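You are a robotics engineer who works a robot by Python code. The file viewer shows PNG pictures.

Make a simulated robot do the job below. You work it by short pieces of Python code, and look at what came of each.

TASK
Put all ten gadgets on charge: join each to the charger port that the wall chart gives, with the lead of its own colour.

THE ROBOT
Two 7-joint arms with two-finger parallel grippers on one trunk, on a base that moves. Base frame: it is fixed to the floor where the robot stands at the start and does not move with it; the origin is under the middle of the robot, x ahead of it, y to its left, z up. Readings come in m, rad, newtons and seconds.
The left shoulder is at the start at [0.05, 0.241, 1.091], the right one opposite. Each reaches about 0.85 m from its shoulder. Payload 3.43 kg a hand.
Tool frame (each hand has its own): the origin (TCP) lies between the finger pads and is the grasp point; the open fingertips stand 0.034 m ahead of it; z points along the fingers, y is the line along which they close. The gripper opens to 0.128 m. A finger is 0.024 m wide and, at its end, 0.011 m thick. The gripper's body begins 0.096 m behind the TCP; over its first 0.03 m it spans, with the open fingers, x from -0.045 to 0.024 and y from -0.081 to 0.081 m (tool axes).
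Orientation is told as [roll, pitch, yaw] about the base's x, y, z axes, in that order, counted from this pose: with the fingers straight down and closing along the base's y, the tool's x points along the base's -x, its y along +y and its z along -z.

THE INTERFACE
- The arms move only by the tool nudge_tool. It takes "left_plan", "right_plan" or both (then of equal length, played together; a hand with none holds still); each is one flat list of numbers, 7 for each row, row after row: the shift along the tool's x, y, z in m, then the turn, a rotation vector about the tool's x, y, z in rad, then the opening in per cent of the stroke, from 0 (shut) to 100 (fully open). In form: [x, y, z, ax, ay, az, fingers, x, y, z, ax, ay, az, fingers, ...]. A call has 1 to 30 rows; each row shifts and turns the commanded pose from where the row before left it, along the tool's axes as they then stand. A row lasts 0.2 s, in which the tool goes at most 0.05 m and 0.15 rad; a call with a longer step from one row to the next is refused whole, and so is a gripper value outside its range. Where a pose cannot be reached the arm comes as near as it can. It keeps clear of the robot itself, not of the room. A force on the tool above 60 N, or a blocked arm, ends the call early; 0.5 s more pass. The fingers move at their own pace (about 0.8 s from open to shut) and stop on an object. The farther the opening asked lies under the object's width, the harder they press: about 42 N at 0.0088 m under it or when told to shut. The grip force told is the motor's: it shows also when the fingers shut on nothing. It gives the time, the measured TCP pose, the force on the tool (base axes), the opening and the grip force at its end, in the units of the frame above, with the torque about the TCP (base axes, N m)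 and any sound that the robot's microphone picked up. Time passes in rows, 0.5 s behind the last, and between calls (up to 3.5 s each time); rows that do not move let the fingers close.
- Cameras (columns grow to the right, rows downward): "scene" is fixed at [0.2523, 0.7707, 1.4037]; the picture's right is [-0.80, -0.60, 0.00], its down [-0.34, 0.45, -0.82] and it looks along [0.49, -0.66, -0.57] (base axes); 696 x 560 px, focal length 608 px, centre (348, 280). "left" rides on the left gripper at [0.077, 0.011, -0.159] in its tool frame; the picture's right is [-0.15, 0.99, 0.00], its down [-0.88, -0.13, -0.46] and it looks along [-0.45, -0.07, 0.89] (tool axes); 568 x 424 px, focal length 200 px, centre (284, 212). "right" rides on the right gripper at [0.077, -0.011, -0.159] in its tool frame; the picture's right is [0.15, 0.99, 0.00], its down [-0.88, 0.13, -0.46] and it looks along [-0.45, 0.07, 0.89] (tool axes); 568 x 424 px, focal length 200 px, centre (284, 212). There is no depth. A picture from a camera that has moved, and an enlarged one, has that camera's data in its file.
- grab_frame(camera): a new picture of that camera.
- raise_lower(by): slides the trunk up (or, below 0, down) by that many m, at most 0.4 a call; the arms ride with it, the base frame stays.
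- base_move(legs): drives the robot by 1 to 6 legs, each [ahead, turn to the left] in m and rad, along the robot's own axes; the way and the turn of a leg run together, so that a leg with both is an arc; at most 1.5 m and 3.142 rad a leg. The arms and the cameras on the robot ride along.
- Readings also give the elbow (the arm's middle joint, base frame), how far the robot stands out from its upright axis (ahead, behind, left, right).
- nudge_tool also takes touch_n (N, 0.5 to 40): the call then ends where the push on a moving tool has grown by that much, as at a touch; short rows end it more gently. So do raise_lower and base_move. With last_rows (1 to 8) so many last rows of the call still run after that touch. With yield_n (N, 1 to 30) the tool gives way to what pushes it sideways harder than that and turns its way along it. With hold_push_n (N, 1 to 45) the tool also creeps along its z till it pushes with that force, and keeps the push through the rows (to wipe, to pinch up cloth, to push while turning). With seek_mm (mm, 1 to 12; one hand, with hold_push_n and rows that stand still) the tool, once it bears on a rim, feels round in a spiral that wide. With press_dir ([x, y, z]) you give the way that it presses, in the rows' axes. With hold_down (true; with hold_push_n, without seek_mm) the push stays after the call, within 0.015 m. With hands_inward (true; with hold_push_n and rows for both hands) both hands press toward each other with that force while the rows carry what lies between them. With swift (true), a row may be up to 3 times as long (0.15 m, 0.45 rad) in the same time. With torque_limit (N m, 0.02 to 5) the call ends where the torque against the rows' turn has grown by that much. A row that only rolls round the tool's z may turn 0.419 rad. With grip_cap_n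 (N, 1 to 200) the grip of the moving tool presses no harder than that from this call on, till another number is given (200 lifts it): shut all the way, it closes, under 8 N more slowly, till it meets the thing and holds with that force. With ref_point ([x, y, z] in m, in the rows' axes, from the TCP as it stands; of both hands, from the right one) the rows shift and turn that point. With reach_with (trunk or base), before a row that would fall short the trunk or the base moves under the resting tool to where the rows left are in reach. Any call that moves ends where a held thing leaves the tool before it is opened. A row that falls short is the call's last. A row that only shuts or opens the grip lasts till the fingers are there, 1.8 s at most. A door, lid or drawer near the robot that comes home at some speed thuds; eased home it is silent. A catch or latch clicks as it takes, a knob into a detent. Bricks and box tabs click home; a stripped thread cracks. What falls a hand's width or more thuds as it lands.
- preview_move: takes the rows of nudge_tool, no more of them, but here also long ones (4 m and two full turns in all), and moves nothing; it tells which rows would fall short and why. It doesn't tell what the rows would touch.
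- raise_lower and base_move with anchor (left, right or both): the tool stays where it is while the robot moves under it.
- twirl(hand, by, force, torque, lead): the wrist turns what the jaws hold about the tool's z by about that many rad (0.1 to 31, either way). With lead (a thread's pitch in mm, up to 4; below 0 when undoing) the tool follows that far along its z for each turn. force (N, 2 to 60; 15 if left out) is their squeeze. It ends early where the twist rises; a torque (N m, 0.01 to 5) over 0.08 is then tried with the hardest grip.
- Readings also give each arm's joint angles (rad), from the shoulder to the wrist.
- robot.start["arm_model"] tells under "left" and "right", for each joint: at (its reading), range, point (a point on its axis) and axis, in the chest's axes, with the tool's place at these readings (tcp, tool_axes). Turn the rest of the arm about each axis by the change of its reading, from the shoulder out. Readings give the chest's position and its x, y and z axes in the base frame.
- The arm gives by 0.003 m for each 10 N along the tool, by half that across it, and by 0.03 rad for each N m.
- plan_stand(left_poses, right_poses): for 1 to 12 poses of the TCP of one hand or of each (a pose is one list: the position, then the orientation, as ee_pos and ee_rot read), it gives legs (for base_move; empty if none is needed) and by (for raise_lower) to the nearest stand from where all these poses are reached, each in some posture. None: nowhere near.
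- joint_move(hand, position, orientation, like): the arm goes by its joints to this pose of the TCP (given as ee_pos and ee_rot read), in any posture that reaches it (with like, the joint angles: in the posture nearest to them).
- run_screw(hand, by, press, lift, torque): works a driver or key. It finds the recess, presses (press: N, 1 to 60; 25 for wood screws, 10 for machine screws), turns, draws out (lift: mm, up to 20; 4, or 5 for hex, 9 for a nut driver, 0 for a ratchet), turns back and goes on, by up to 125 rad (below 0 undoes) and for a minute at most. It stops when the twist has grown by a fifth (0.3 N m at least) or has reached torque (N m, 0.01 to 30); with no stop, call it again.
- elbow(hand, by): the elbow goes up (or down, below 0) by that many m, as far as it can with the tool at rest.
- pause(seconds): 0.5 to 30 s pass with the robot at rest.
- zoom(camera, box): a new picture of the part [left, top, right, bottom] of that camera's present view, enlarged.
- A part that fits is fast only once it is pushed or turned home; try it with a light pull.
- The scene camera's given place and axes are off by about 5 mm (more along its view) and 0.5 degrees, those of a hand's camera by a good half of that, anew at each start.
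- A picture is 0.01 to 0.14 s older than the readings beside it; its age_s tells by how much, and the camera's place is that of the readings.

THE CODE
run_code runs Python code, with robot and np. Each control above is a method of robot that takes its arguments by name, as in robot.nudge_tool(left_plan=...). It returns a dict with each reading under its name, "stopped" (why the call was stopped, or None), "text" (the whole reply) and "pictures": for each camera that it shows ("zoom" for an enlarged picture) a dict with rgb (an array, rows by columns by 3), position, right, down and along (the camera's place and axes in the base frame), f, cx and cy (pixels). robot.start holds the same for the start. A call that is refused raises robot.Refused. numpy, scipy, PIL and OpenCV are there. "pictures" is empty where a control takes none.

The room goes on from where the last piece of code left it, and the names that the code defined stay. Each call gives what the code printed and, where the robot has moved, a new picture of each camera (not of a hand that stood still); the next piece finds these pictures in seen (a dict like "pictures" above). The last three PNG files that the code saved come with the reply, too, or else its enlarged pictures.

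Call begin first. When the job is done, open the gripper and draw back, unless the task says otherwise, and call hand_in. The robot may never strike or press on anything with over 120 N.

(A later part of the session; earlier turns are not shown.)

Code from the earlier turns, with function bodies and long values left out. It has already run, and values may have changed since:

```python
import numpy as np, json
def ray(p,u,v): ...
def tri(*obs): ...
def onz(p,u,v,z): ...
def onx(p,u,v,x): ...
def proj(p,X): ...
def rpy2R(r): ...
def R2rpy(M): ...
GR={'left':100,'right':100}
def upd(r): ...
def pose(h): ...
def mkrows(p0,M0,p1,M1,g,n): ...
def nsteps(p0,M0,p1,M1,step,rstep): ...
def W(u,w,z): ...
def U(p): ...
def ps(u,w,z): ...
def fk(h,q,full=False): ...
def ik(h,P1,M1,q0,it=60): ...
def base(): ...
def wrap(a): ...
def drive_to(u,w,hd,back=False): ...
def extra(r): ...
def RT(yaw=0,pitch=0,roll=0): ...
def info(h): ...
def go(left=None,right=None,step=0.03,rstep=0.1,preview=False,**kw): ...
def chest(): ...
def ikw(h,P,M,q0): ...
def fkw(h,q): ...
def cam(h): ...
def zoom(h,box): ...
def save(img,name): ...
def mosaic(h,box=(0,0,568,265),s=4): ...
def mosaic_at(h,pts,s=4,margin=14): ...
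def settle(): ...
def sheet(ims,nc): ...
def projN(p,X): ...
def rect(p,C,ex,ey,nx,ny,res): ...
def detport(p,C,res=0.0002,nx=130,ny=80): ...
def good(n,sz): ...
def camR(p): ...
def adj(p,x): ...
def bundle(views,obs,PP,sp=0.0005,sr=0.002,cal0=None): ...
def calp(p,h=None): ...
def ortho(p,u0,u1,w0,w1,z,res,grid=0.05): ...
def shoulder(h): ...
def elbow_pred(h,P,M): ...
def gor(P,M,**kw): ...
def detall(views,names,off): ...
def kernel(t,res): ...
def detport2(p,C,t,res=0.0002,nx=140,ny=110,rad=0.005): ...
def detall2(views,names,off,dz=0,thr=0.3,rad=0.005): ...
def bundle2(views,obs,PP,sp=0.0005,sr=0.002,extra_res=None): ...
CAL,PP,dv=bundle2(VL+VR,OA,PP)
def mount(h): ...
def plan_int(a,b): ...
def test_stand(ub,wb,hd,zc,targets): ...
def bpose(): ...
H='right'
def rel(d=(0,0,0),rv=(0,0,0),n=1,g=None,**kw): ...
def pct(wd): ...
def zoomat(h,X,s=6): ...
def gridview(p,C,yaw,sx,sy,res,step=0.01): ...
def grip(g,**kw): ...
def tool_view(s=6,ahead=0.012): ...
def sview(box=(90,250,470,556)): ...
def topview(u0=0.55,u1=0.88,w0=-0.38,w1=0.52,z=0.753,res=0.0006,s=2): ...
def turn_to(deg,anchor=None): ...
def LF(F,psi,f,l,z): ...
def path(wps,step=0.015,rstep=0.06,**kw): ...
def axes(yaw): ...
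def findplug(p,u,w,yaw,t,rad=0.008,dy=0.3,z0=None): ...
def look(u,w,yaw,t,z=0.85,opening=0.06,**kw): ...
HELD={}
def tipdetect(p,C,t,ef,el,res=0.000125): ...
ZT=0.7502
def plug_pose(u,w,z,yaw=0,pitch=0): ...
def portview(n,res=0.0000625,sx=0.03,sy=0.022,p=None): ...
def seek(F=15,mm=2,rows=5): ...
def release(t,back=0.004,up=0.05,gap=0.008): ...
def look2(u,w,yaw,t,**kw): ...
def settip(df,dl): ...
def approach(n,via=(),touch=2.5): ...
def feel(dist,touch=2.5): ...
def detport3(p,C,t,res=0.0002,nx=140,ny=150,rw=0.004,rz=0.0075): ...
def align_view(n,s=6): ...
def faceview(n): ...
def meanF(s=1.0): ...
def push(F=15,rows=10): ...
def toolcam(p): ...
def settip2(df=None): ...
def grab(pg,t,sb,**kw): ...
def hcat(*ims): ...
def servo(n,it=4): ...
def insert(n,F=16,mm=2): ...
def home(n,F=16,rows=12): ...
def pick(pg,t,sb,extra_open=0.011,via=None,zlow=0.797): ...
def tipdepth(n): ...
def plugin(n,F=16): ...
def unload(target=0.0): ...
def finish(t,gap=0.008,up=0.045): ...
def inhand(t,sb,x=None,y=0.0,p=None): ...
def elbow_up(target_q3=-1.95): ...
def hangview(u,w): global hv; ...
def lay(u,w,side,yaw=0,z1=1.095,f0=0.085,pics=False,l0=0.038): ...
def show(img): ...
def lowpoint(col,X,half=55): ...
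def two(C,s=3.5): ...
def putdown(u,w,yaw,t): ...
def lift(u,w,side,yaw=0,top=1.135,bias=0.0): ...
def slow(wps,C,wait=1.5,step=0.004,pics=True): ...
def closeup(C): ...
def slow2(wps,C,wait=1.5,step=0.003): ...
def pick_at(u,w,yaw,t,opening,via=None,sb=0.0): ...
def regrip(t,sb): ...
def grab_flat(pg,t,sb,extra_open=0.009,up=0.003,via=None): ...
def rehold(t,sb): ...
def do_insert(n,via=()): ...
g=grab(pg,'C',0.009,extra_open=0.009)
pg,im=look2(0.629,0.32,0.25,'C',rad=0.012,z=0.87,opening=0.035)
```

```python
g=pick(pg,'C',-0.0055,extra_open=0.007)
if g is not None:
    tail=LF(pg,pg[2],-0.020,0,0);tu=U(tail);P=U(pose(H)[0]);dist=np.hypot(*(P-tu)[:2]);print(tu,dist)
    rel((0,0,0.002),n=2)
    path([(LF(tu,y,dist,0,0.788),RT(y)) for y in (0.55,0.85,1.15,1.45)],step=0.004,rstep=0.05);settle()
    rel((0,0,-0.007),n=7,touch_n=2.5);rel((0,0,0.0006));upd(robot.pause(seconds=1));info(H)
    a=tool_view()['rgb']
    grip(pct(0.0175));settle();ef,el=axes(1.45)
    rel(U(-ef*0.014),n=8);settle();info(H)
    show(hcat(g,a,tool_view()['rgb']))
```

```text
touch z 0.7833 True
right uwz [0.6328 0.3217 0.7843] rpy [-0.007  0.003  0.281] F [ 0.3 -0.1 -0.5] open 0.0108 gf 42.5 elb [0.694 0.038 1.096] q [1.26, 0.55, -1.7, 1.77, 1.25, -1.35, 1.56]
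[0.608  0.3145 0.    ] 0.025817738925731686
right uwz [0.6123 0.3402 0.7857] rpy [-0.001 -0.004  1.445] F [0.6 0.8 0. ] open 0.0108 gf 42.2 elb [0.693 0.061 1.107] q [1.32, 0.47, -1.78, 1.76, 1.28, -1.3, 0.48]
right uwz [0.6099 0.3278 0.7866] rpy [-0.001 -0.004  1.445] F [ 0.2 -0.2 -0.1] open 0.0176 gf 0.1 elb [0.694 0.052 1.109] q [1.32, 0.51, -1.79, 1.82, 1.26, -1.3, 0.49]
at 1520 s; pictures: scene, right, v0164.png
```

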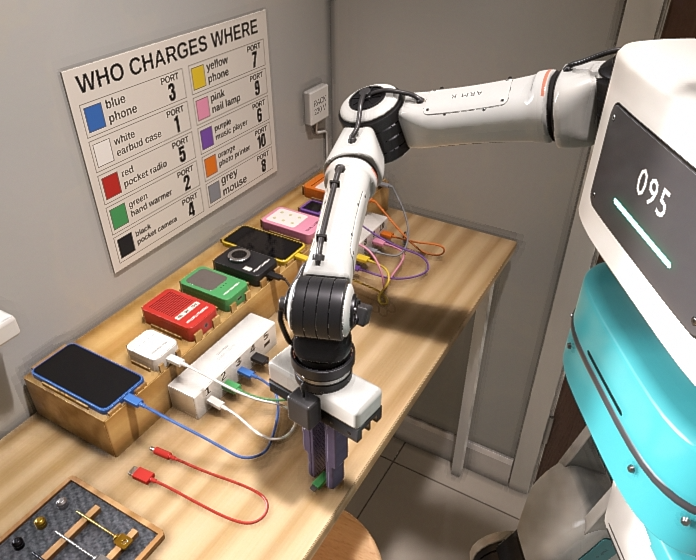

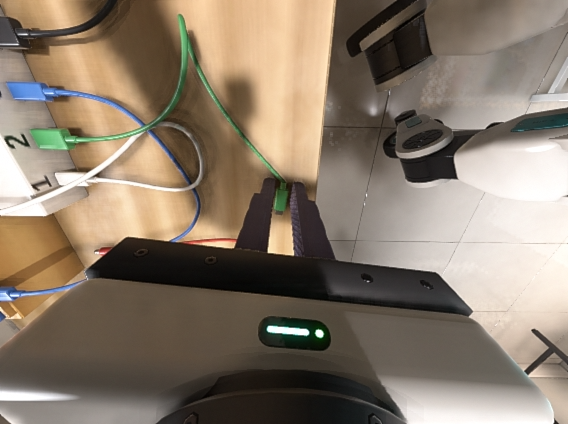

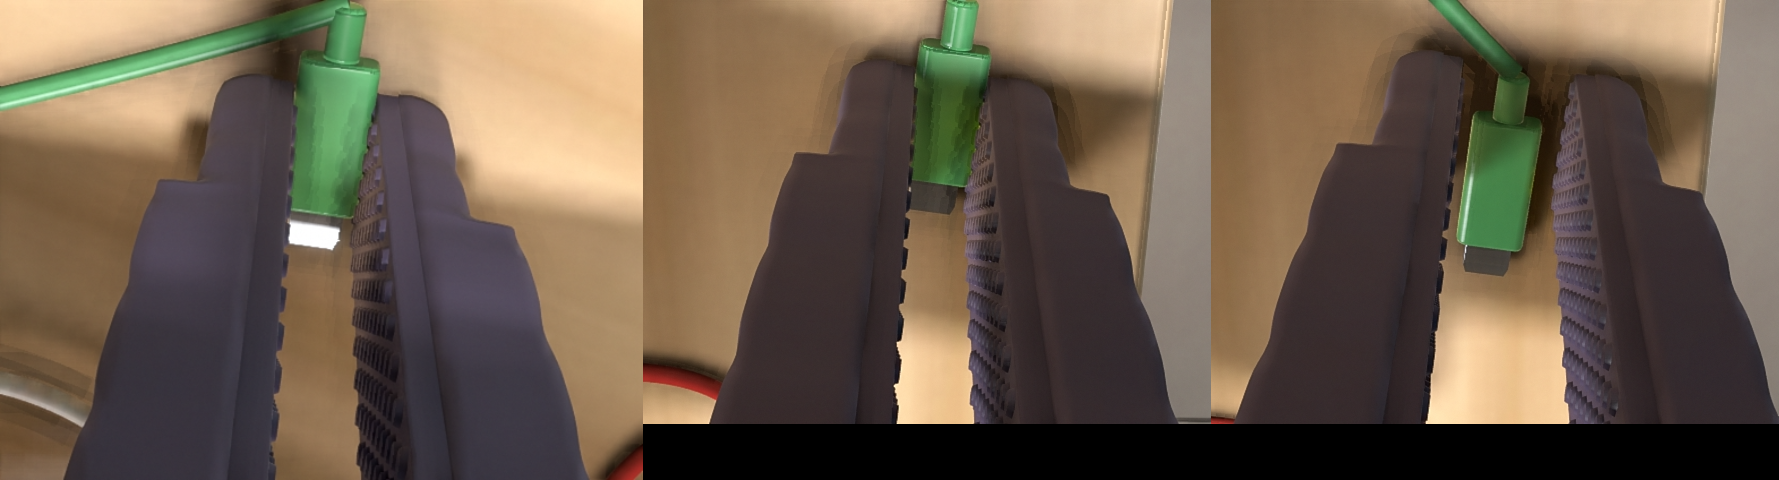

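```python
a=regrip('C',0.0075);show(hcat(a,settip2()))
C=W(0.69,0.22,0.78);ims=[]
for (u,w,z,yw) in [(0.60,0.30,0.81,1.0),(0.60,0.21,0.83,0.3),(0.63,0.14,0.87,0),(0.73,0.15,0.885,0)]:
    path([(W(u,w,z),RT(yw))],step=0.006,rstep=0.06);upd(robot.pause(seconds=0.5));info(H)
    ims.append(zoomat('scene',C,3)['rgb'])
show(hcat(*ims[1:]))
```

```text
touch z 0.7845 True
right uwz [0.611  0.3265 0.7857] rpy [-0.001 -0.004  1.445] F [ 0.2  0.5 -0.3] open 0.0108 gf 41.9 elb [0.695 0.052 1.107] q [1.32, 0.51, -1.79, 1.81, 1.26, -1.3, 0.49]
tip_t [-0.0265  0.      0.031 ]
right uwz [0.597  0.3022 0.8084] rpy [-0.002 -0.001  1.005] F [ 0.1 -1.2  0.4] open 0.0108 gf 42.1 elb [0.696 0.023 1.108] q [1.31, 0.59, -1.73, 1.96, 1.25, -1.38, 0.97]
right uwz [0.6024 0.2093 0.8307] rpy [0.    0.002 0.302] F [ 0.5  0.  -0.1] open 0.0108 gf 42.0 elb [ 0.684 -0.076  1.116] q [1.26, 0.92, -1.68, 2.23, 1.21, -1.41, 1.61]
right uwz [0.6289 0.1382 0.8682] rpy [ 0.001  0.004 -0.   ] F [0.3 0.3 0.1] open 0.0108 gf 41.5 elb [ 0.643 -0.16   1.146] q [1.3, 1.23, -1.59, 2.34, 1.32, -1.44, 1.69]
right uwz [0.7306 0.1524 0.8841] rpy [ 0.003  0.004 -0.   ] F [-0.4 -0.3 -0.4] open 0.0108 gf 41.9 elb [ 0.658 -0.138  1.154] q [1.37, 1.15, -1.54, 1.98, 1.44, -1.46, 1.4]
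at 1538 s; pictures: scene, right, v0165.png, v0166.png
```

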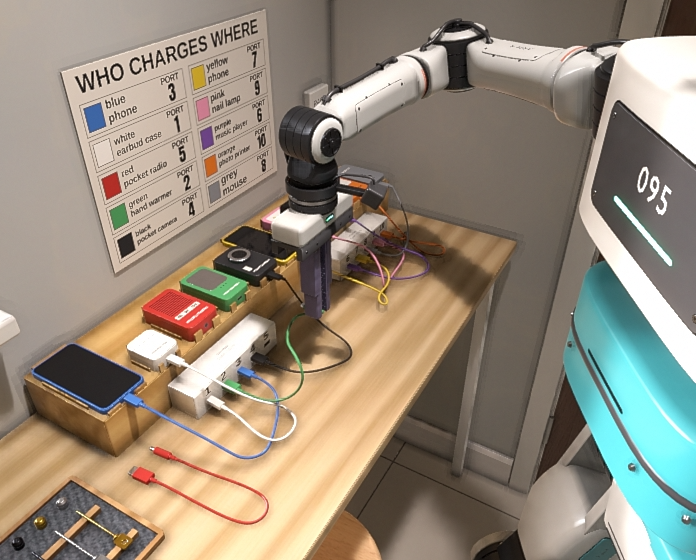

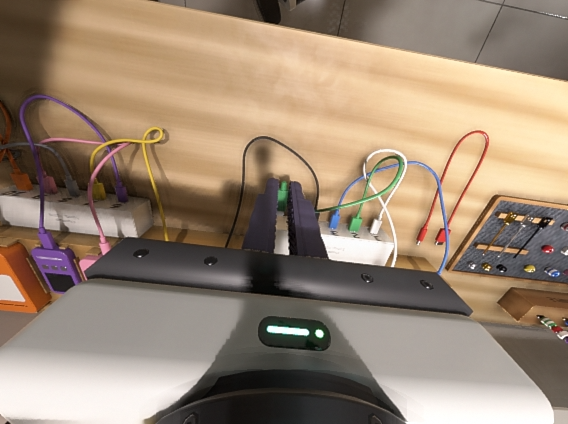

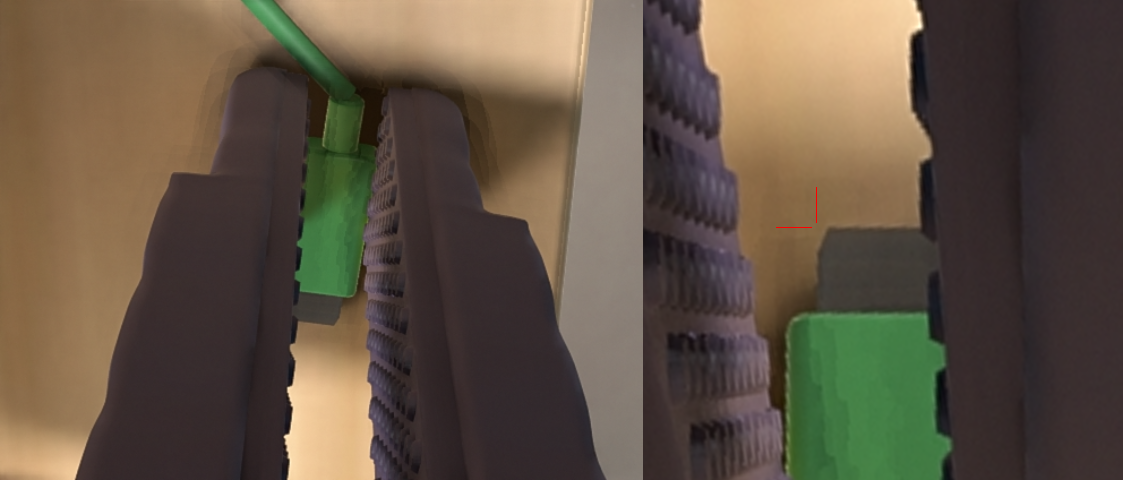

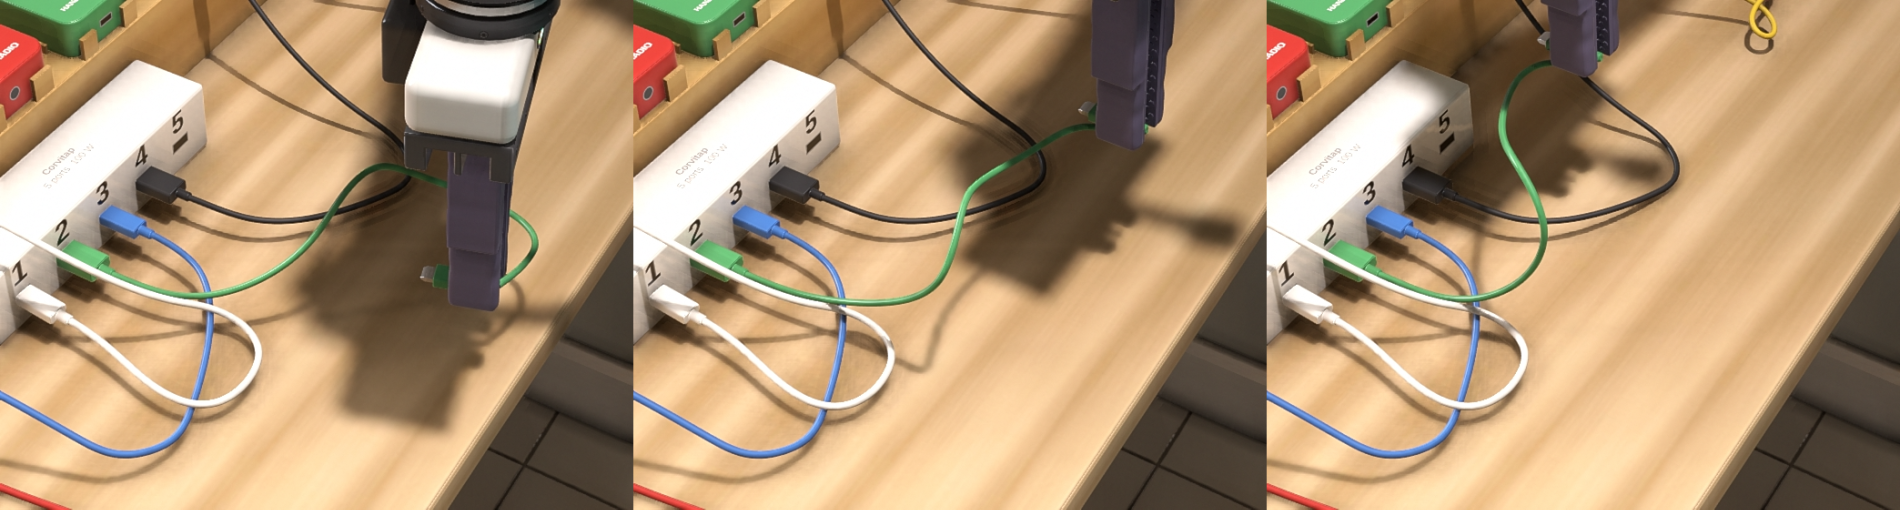

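```python
C=W(0.76,0.20,0.84);ims=[]
for (u,w,z,yw) in [(0.74,0.155,0.96,0),(0.83,0.165,0.96,0),(0.86,0.165,0.93,0)]:
    path([(W(u,w,z),RT(yw))],step=0.006,rstep=0.06);upd(robot.pause(seconds=1.5));info(H)
    ims.append(zoomat('scene',C,2.6)['rgb'])
show(hcat(*ims))
```

```text
right uwz [0.7395 0.1539 0.9595] rpy [-0.006 -0.001 -0.001] F [-0.1 -0.4 -0.1] open 0.0108 gf 41.9 elb [ 0.662 -0.135  1.178] q [1.54, 1.15, -1.49, 1.97, 1.58, -1.63, 1.38]
right uwz [0.8298 0.1661 0.9605] rpy [ 0.004 -0.002 -0.002] F [ 0.5 -0.6 -0.6] open 0.0108 gf 42.3 elb [ 0.68  -0.095  1.176] q [1.53, 1.01, -1.47, 1.57, 1.55, -1.63, 1.12]
right uwz [0.862  0.1644 0.93  ] rpy [-0.003 -0.005  0.006] F [-0.8  0.2 -0.5] open 0.0108 gf 42.1 elb [ 0.688 -0.082  1.171] q [1.52, 0.96, -1.55, 1.42, 1.54, -1.55, 1.02]
at 1551 s; pictures: scene, right, v0167.png
```

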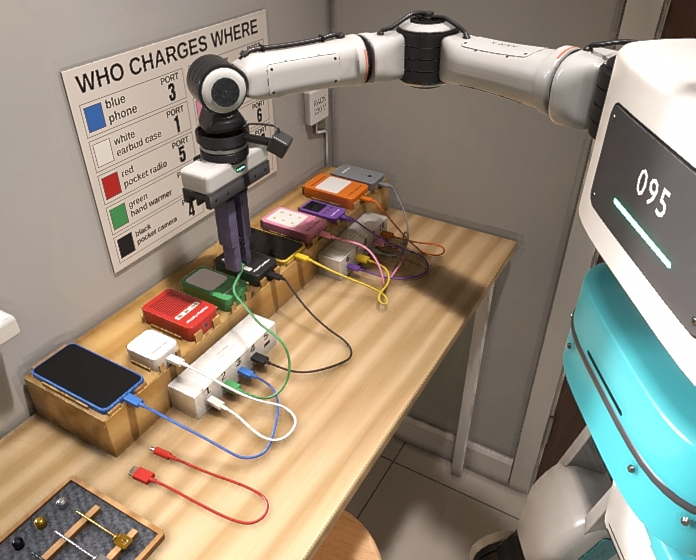

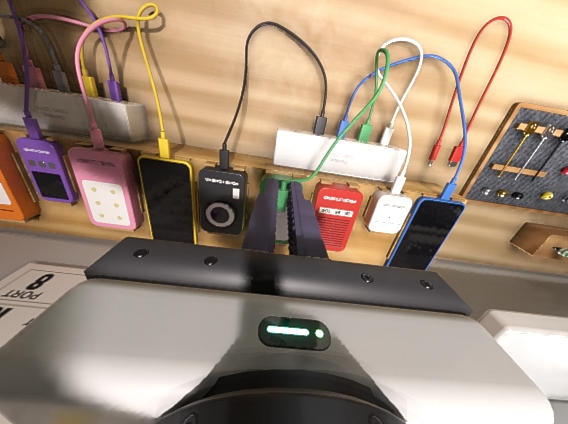

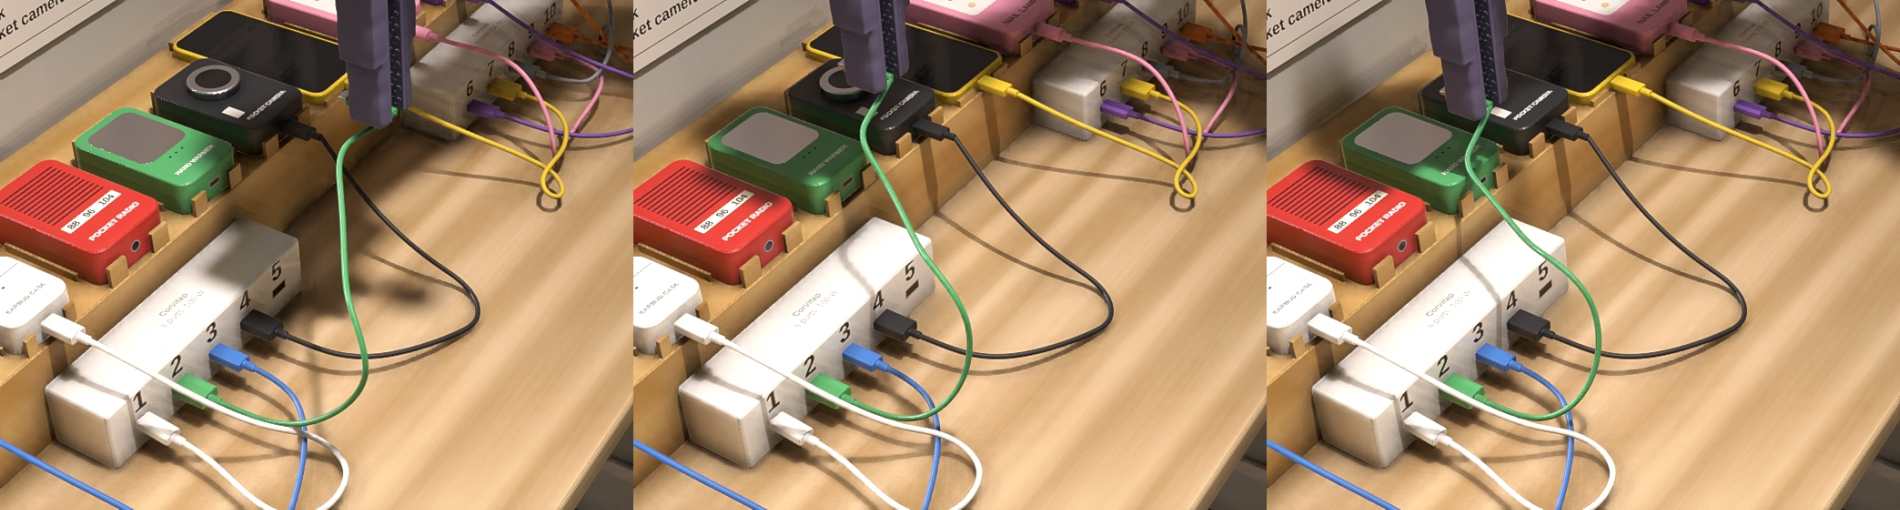

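```python
C=W(0.79,0.20,0.82);ims=[]
for (u,w,z,yw) in [(0.835,0.165,0.905,0),(0.828,0.165,0.866,0)]:
    path([(W(u,w,z),RT(yw))],step=0.004,rstep=0.06);upd(robot.pause(seconds=1.5));info(H)
    ims.append(zoomat('scene',C,3.5)['rgb'])
show(hcat(*ims,zoomat(H,W(0.81,0.2,0.82),2.5)['rgb']))
```

```text
right uwz [0.8337 0.166  0.9047] rpy [ 0.004 -0.002 -0.004] F [ 0.1  0.1 -0.1] open 0.0108 gf 41.6 elb [ 0.682 -0.093  1.162] q [1.47, 1.0, -1.55, 1.55, 1.52, -1.5, 1.11]
right uwz [0.8299 0.1666 0.8657] rpy [0.001 0.003 0.003] F [ 0.5  0.1 -0.3] open 0.0108 gf 41.7 elb [ 0.685 -0.092  1.148] q [1.39, 0.99, -1.57, 1.54, 1.48, -1.42, 1.12]
at 1559 s; pictures: scene, right, v0168.png
```

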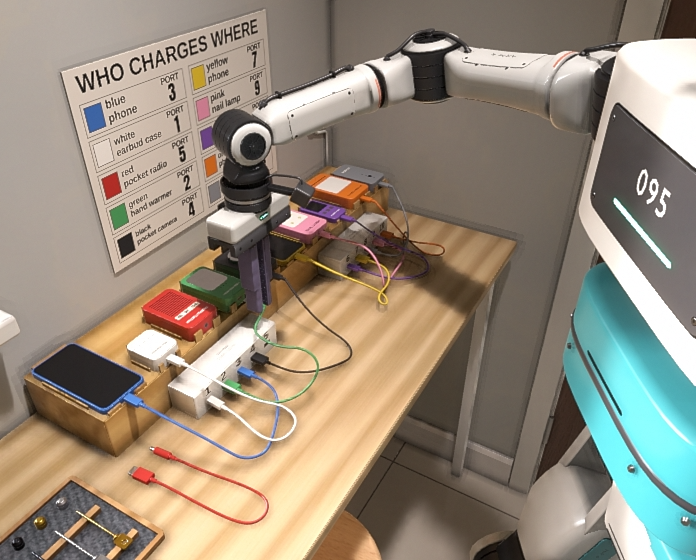

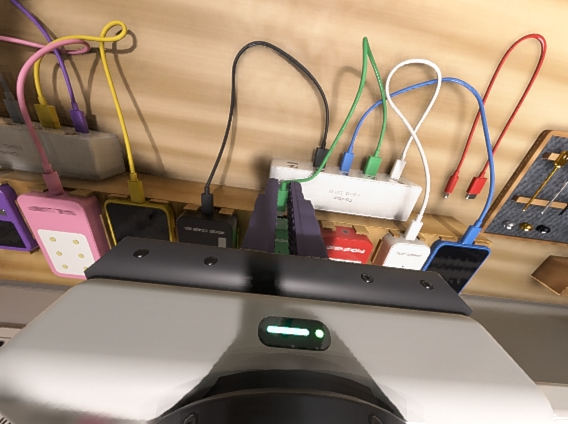

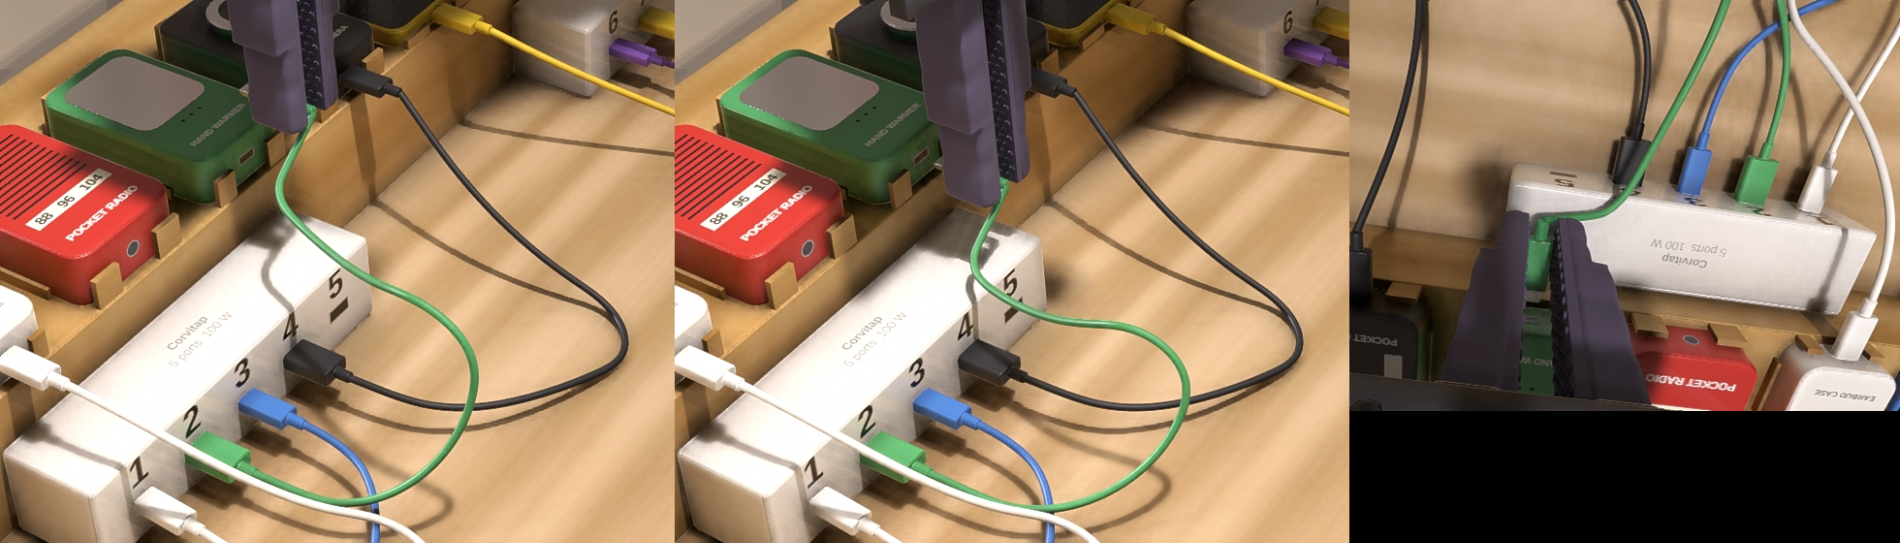

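```python
snap=do_insert('green')
```

```text
right uwz [0.8325 0.1659 0.8628] rpy [-0.002 -0.008  0.001] F [ 0.   1.  -0.4] open 0.0108 gf 42.0 elb [ 0.685 -0.092  1.146] q [1.39, 0.99, -1.57, 1.53, 1.47, -1.42, 1.11]
green score 0.24 port-map [-0.4 -0.1 -0.2] port-tip [ 6.7  0.7 -0.5] by ee [ 7.5 -1.1 -0.4] ypr [-0.    -0.006 -0.   ]
green score 0.24 port-map [-0.4 -0.1 -0.2] port-tip [ 6.7  0.7 -0.5] by ee [ 7.5 -1.1 -0.4] ypr [-0.    -0.006 -0.   ]
green score 0.25 port-map [-0.4 -0.1 -0.2] port-tip [ 6.6  0.7 -0.6] by ee [ 7.5 -1.1 -0.5] ypr [-0.    -0.006 -0.   ]
green score 0.30 port-map [0.3 1.1 0.3] port-tip [ 4.9 -0.   0.1] by ee [ 6.3 -0.7 -0.1] ypr [ 0.001 -0.006 -0.001]
servo True -1.607300905075485e-05 0.00012756622316314233
advance [ 5.6 -0.8  1.5] tip-port [-0.8 -0.   1.4] clock 1564.9 snap False
right uwz [0.8394 0.1648 0.864 ] rpy [-0.003 -0.001  0.002] F [-7.1 -0.4  3.5] open 0.0108 gf 42.0 elb [ 0.684 -0.09   1.145] q [1.39, 0.97, -1.56, 1.48, 1.48, -1.42, 1.08]
snap False
at 1565 s; pictures: scene, right, v0169.png
```

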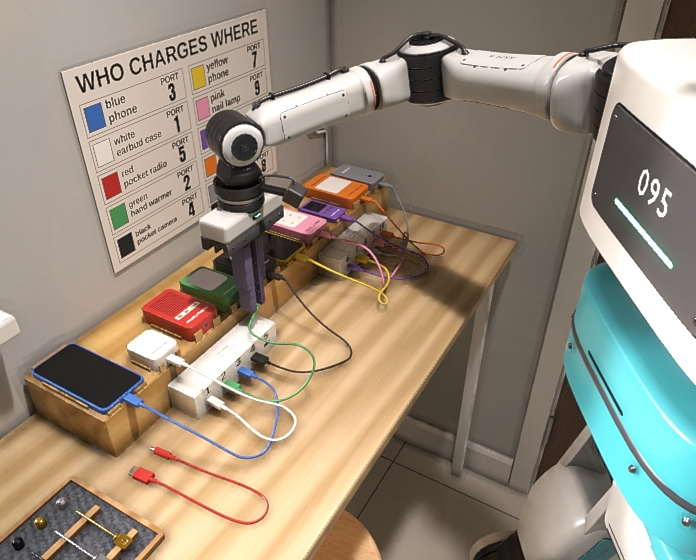

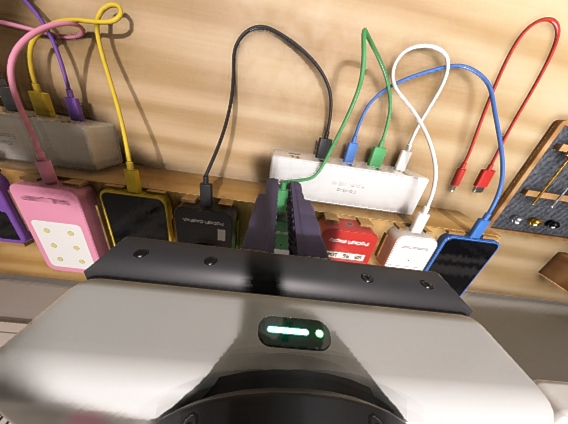

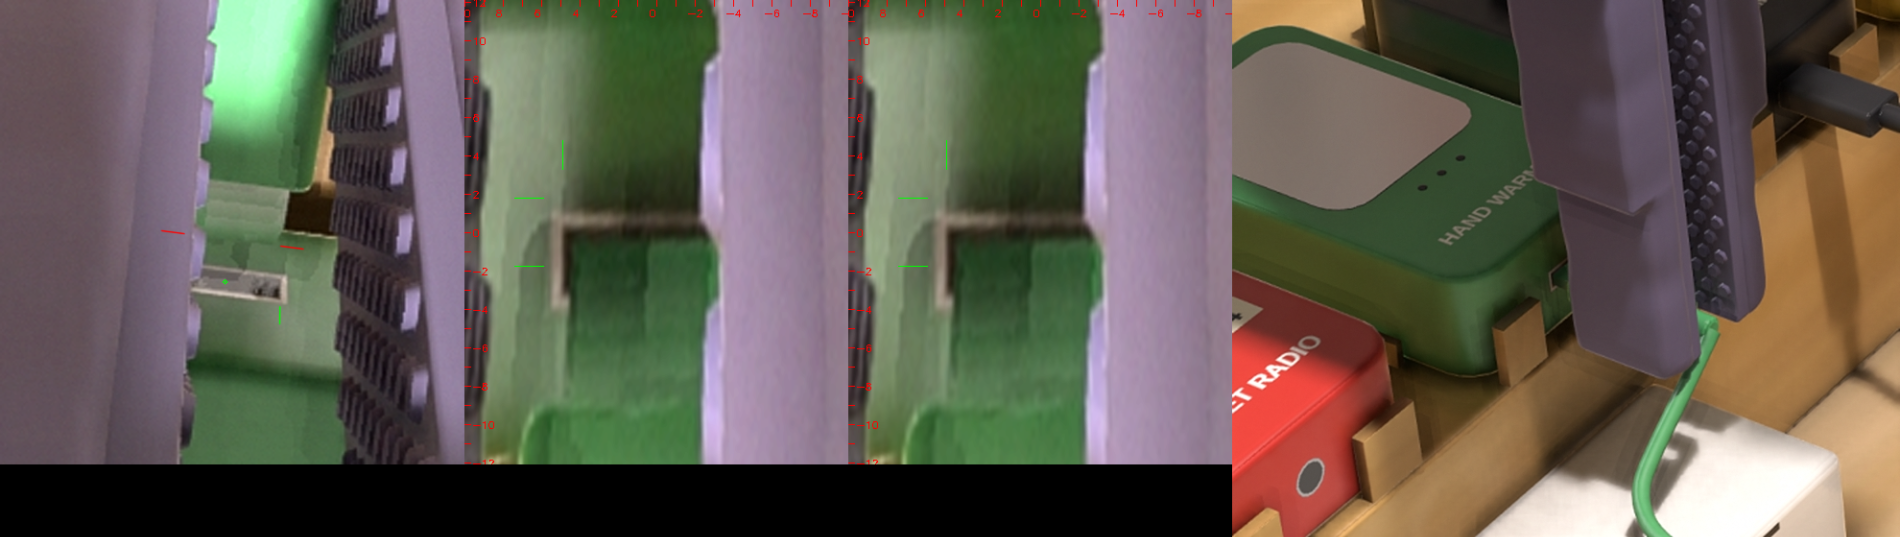

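```python
snap=home('green',16,12);show(hcat(faceview('green'),zoomat('scene',PP['green'],8)['rgb']))
```

```text
>> heard: snap
advance [ 5.8  1.6 -0.7] tip-port [4.5 1.7 0.3] clock 1567.5 snap True
right uwz [0.8453 0.1664 0.8633] rpy [-0.005  0.016  0.007] F [-15.5  -1.1   3.8] open 0.0108 gf 41.7 elb [ 0.688 -0.079  1.145] q [1.39, 0.95, -1.56, 1.43, 1.5, -1.43, 1.04]
at 1568 s; pictures: scene, right, v0170.png
```

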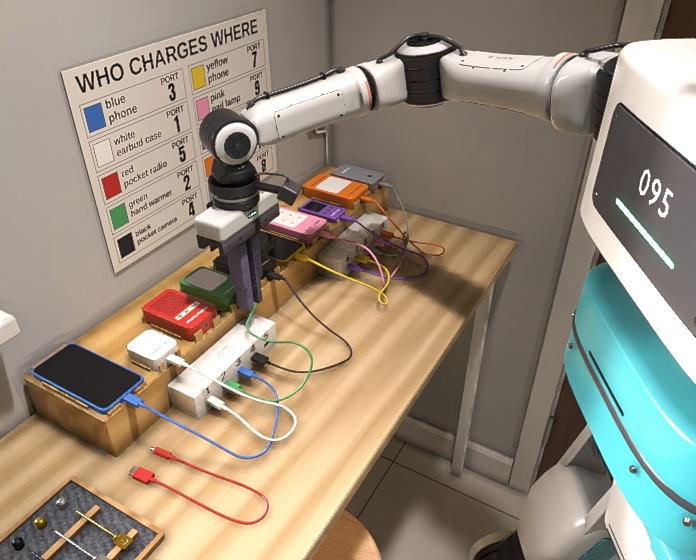

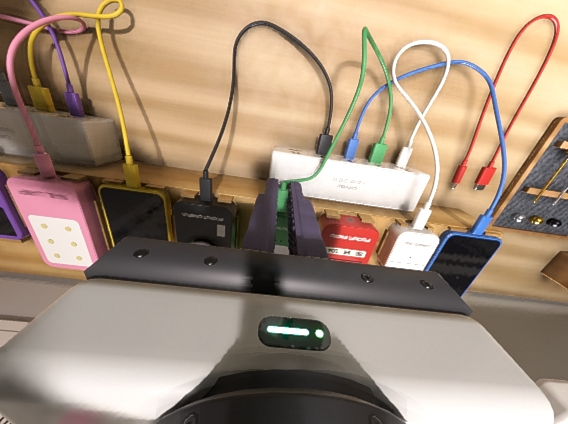

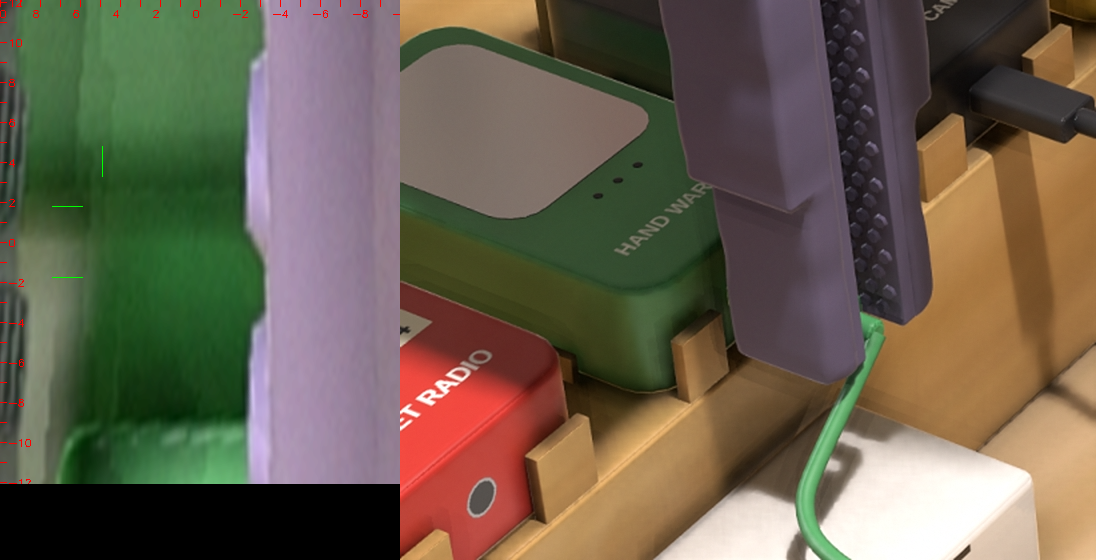

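```python
finish('C',gap=0.007,up=0.07)
path([(W(0.78,0.22,0.95),RT(0.1))],step=0.025)
turn_to(42,'right');info(H)
GR[H]=pct(0.07)
path([(W(0.79,0.42,0.93),RT(0.05))],step=0.025);settle();info(H)
show(hcat(ortho(calp(mosaic(H,(142,0,426,318),4),H),0.58,0.87,0.28,0.56,ZT+0.004,0.0003,grid=0.02),zoomat('scene',W(0.76,0.40,0.78),3)['rgb']))
```

```text
pull test [1.6 1.7 0.3] moved mm [-0.3  0.3 -0.5]
rest [-0.8 -0.6 -0. ]
base [ 0.2248  0.196  41.6868]
right uwz [0.7823 0.2178 0.9507] rpy [ 0.006 -0.002  0.104] F [-0.   0.7 -0.4] open 0.0188 gf 0.0 elb [ 0.704 -0.075  1.172] q [1.48, 1.21, -1.45, 1.86, 1.55, -1.61, 1.28]
right uwz [0.7886 0.4198 0.9309] rpy [ 0.001 -0.003  0.057] F [-0.2  0.7  0. ] open 0.0704 gf 0.2 elb [0.722 0.128 1.158] q [1.48, 0.55, -1.46, 1.23, 1.48, -1.6, 1.36]
at 1587 s; pictures: scene, right, left, v0171.png
```

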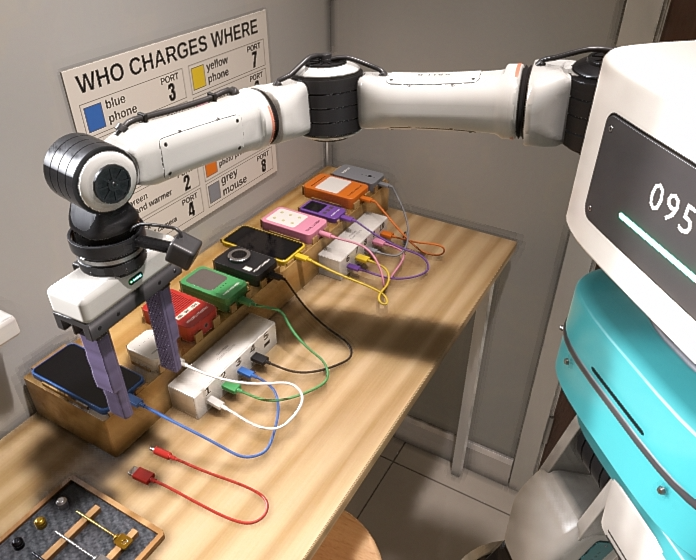

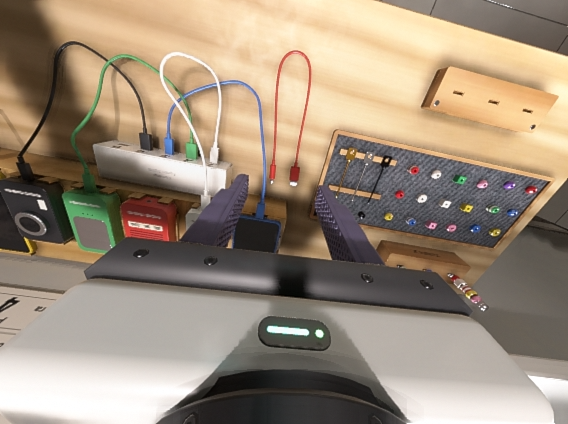

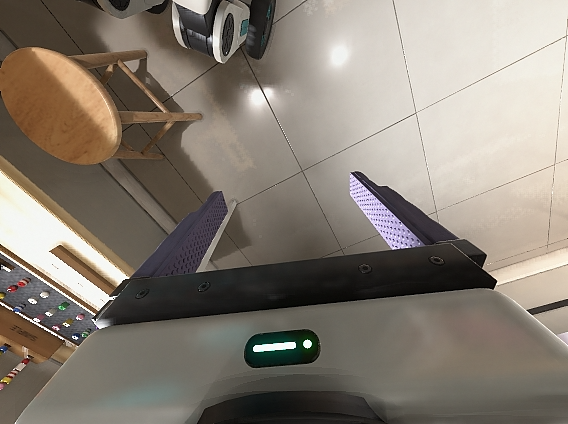

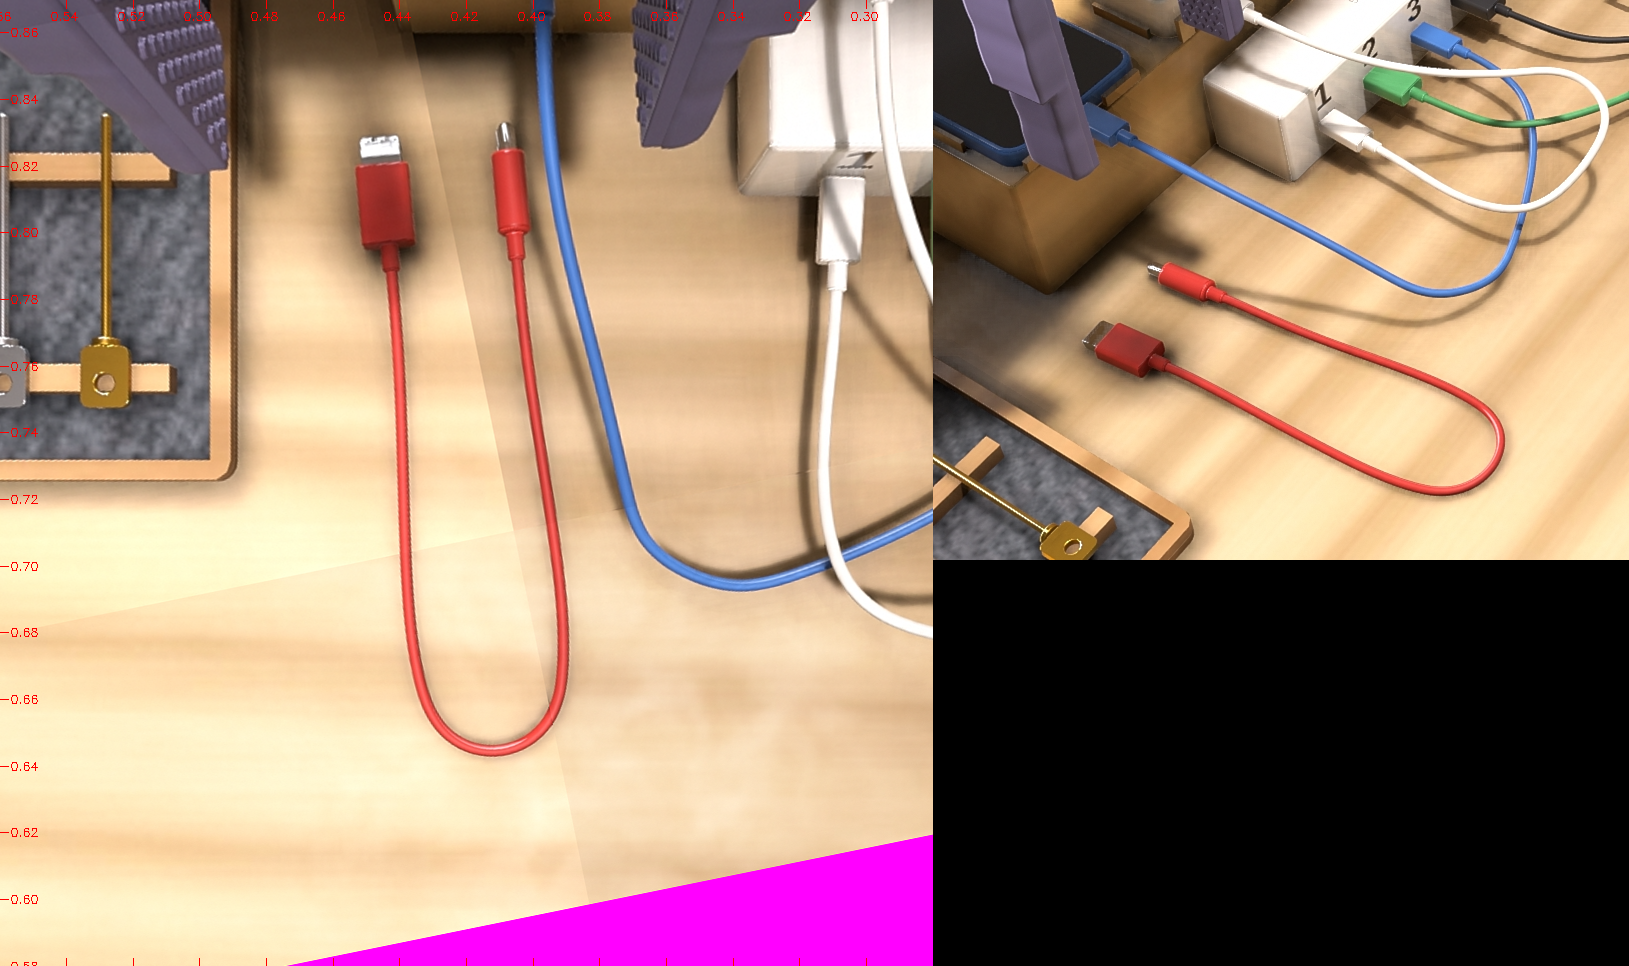

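```python
pg,im=look2(0.812,0.407,0.08,'B',rad=0.006,z=0.885,opening=0.03);info(H);show(im)
```

```text
plug [0.8117 0.4075 0.08  ]
right uwz [0.8063 0.4063 0.8859] rpy [-0.001 -0.001  0.074] F [-0.  -0.1 -1.2] open 0.0304 gf 0.0 elb [0.72  0.12  1.143] q [1.42, 0.57, -1.5, 1.19, 1.46, -1.51, 1.28]
at 1588 s; pictures: scene, right, v0172.png
```

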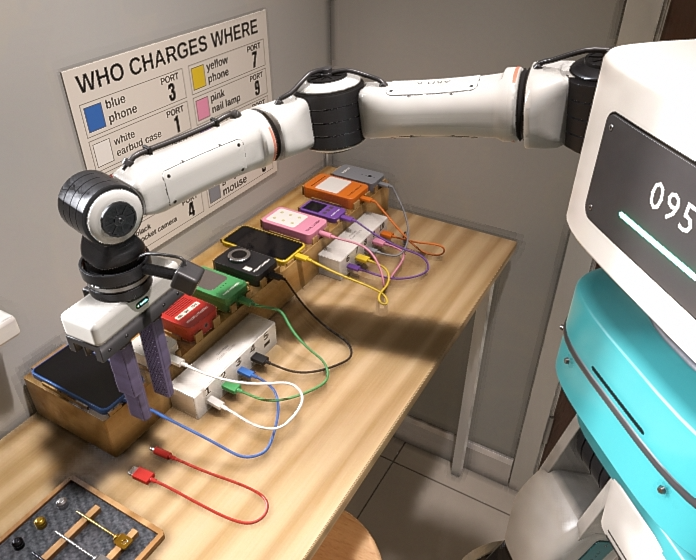

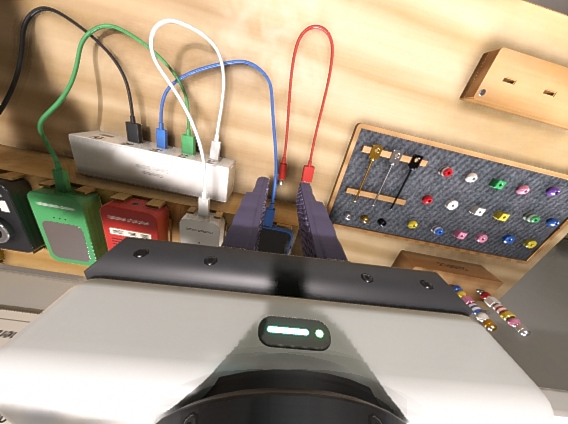

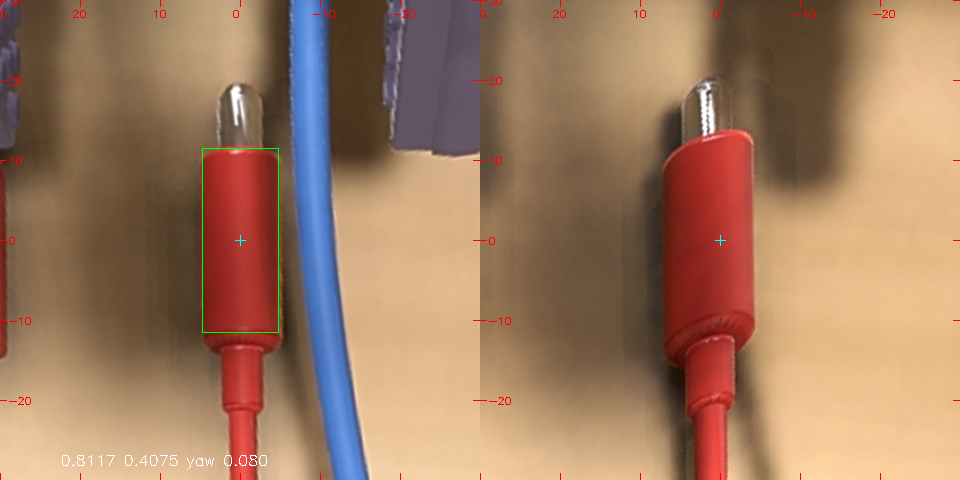

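```python
g=grab(pg,'B',0.008,extra_open=0.008,via=[(-0.004,0.026,0.875),(-0.004,0.026,0.803),(0,0.012,0.803),(0,0,0.803)])
a=zoomat('scene',W(0.78,0.40,0.78),3.5)['rgb']
show(hcat(g,a) if g is not None else a)
```

```text
touch z 0.7841 True
right uwz [0.8028 0.4052 0.7834] rpy [0.003 0.004 0.073] F [ 0.4 -0.2 -0.1] open 0.0084 gf 42.1 elb [0.71  0.131 1.1  ] q [1.26, 0.51, -1.54, 1.06, 1.39, -1.33, 1.23]
tip_t [-0.0296  0.      0.0295]
at 1600 s; pictures: scene, right, v0173.png
```

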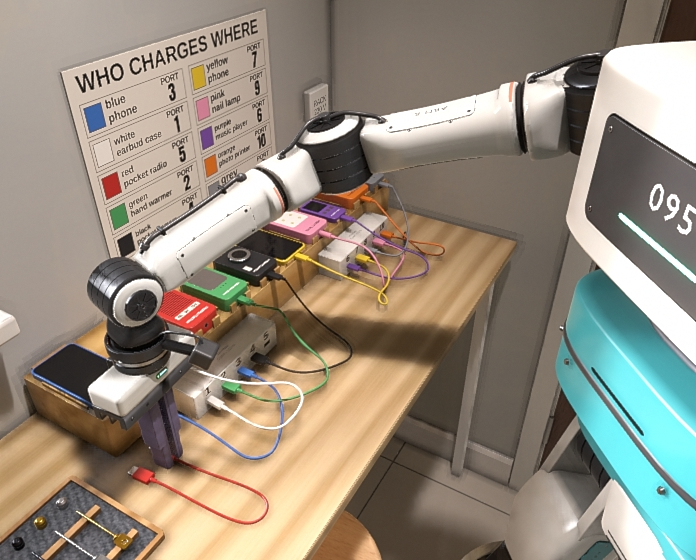

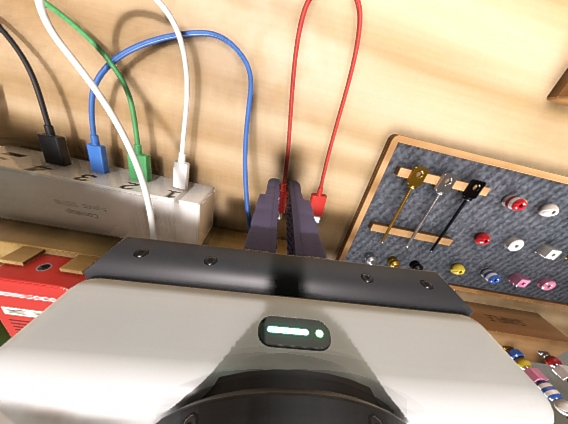

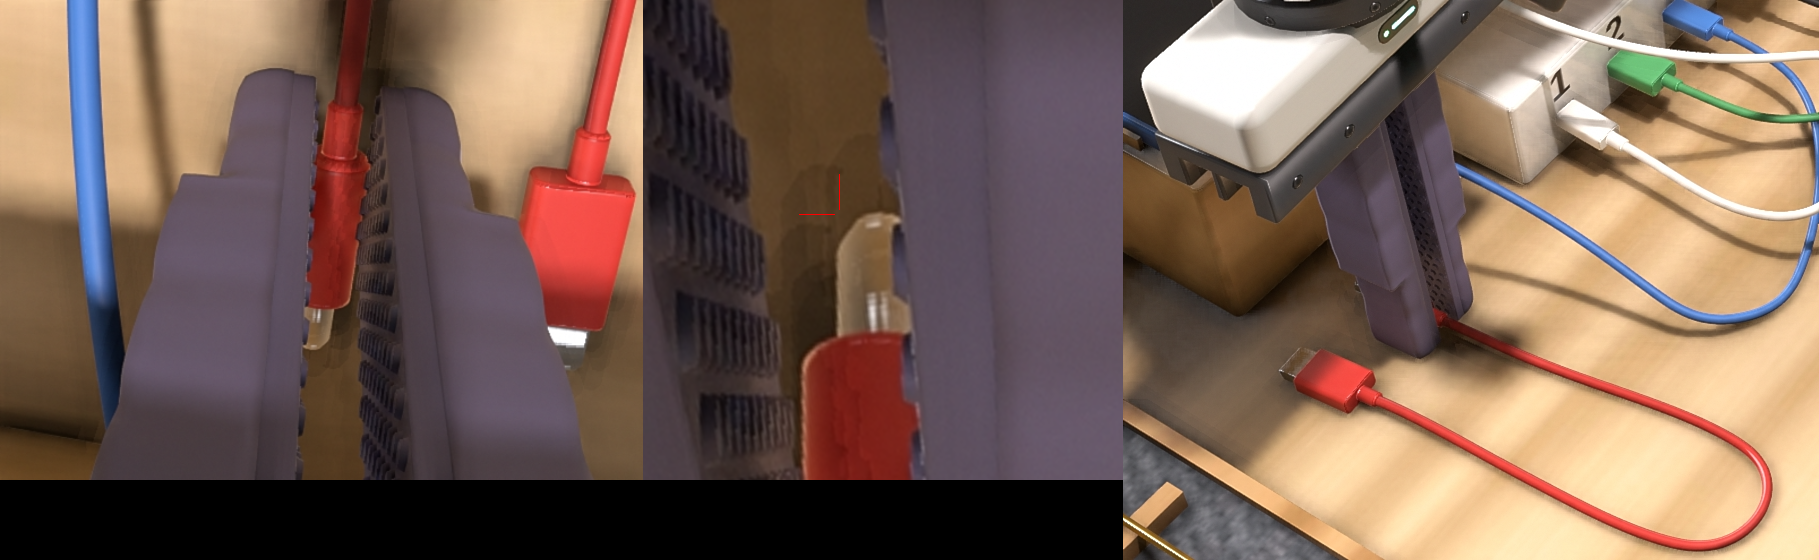

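```python
C=W(0.72,0.42,0.80);ims=[]
path([(W(0.803,0.406,0.802),RT(0.07)),(W(0.798,0.42,0.81),RT(0.07))],step=0.004)
for (u,w,z,pt) in [(0.775,0.42,0.88,0),(0.70,0.415,0.95,0),(0.65,0.41,1.01,-0.1)]:
    path([(W(u,w,z),RT(0.07,pt))],step=0.005,rstep=0.03);upd(robot.pause(seconds=1));info(H)
    ims.append(zoomat('scene',C,2.3)['rgb'])
show(hcat(*ims))
```

```text
right uwz [0.7757 0.4201 0.8794] rpy [0.001 0.002 0.069] F [ 0.   0.2 -0.1] open 0.0084 gf 41.7 elb [0.719 0.124 1.137] q [1.4, 0.55, -1.5, 1.26, 1.44, -1.51, 1.38]
right uwz [0.7011 0.4138 0.9508] rpy [0.001 0.001 0.069] F [-0.  -0.3  0.4] open 0.0084 gf 41.3 elb [0.722 0.117 1.161] q [1.49, 0.58, -1.44, 1.58, 1.5, -1.66, 1.65]
right uwz [0.6474 0.4106 1.0095] rpy [ 0.008 -0.1    0.068] F [-0.1 -0.4  0. ] open 0.0084 gf 42.2 elb [0.721 0.126 1.198] q [1.6, 0.55, -1.41, 1.78, 1.54, -1.76, 1.89]
at 1616 s; pictures: scene, right, v0174.png
```

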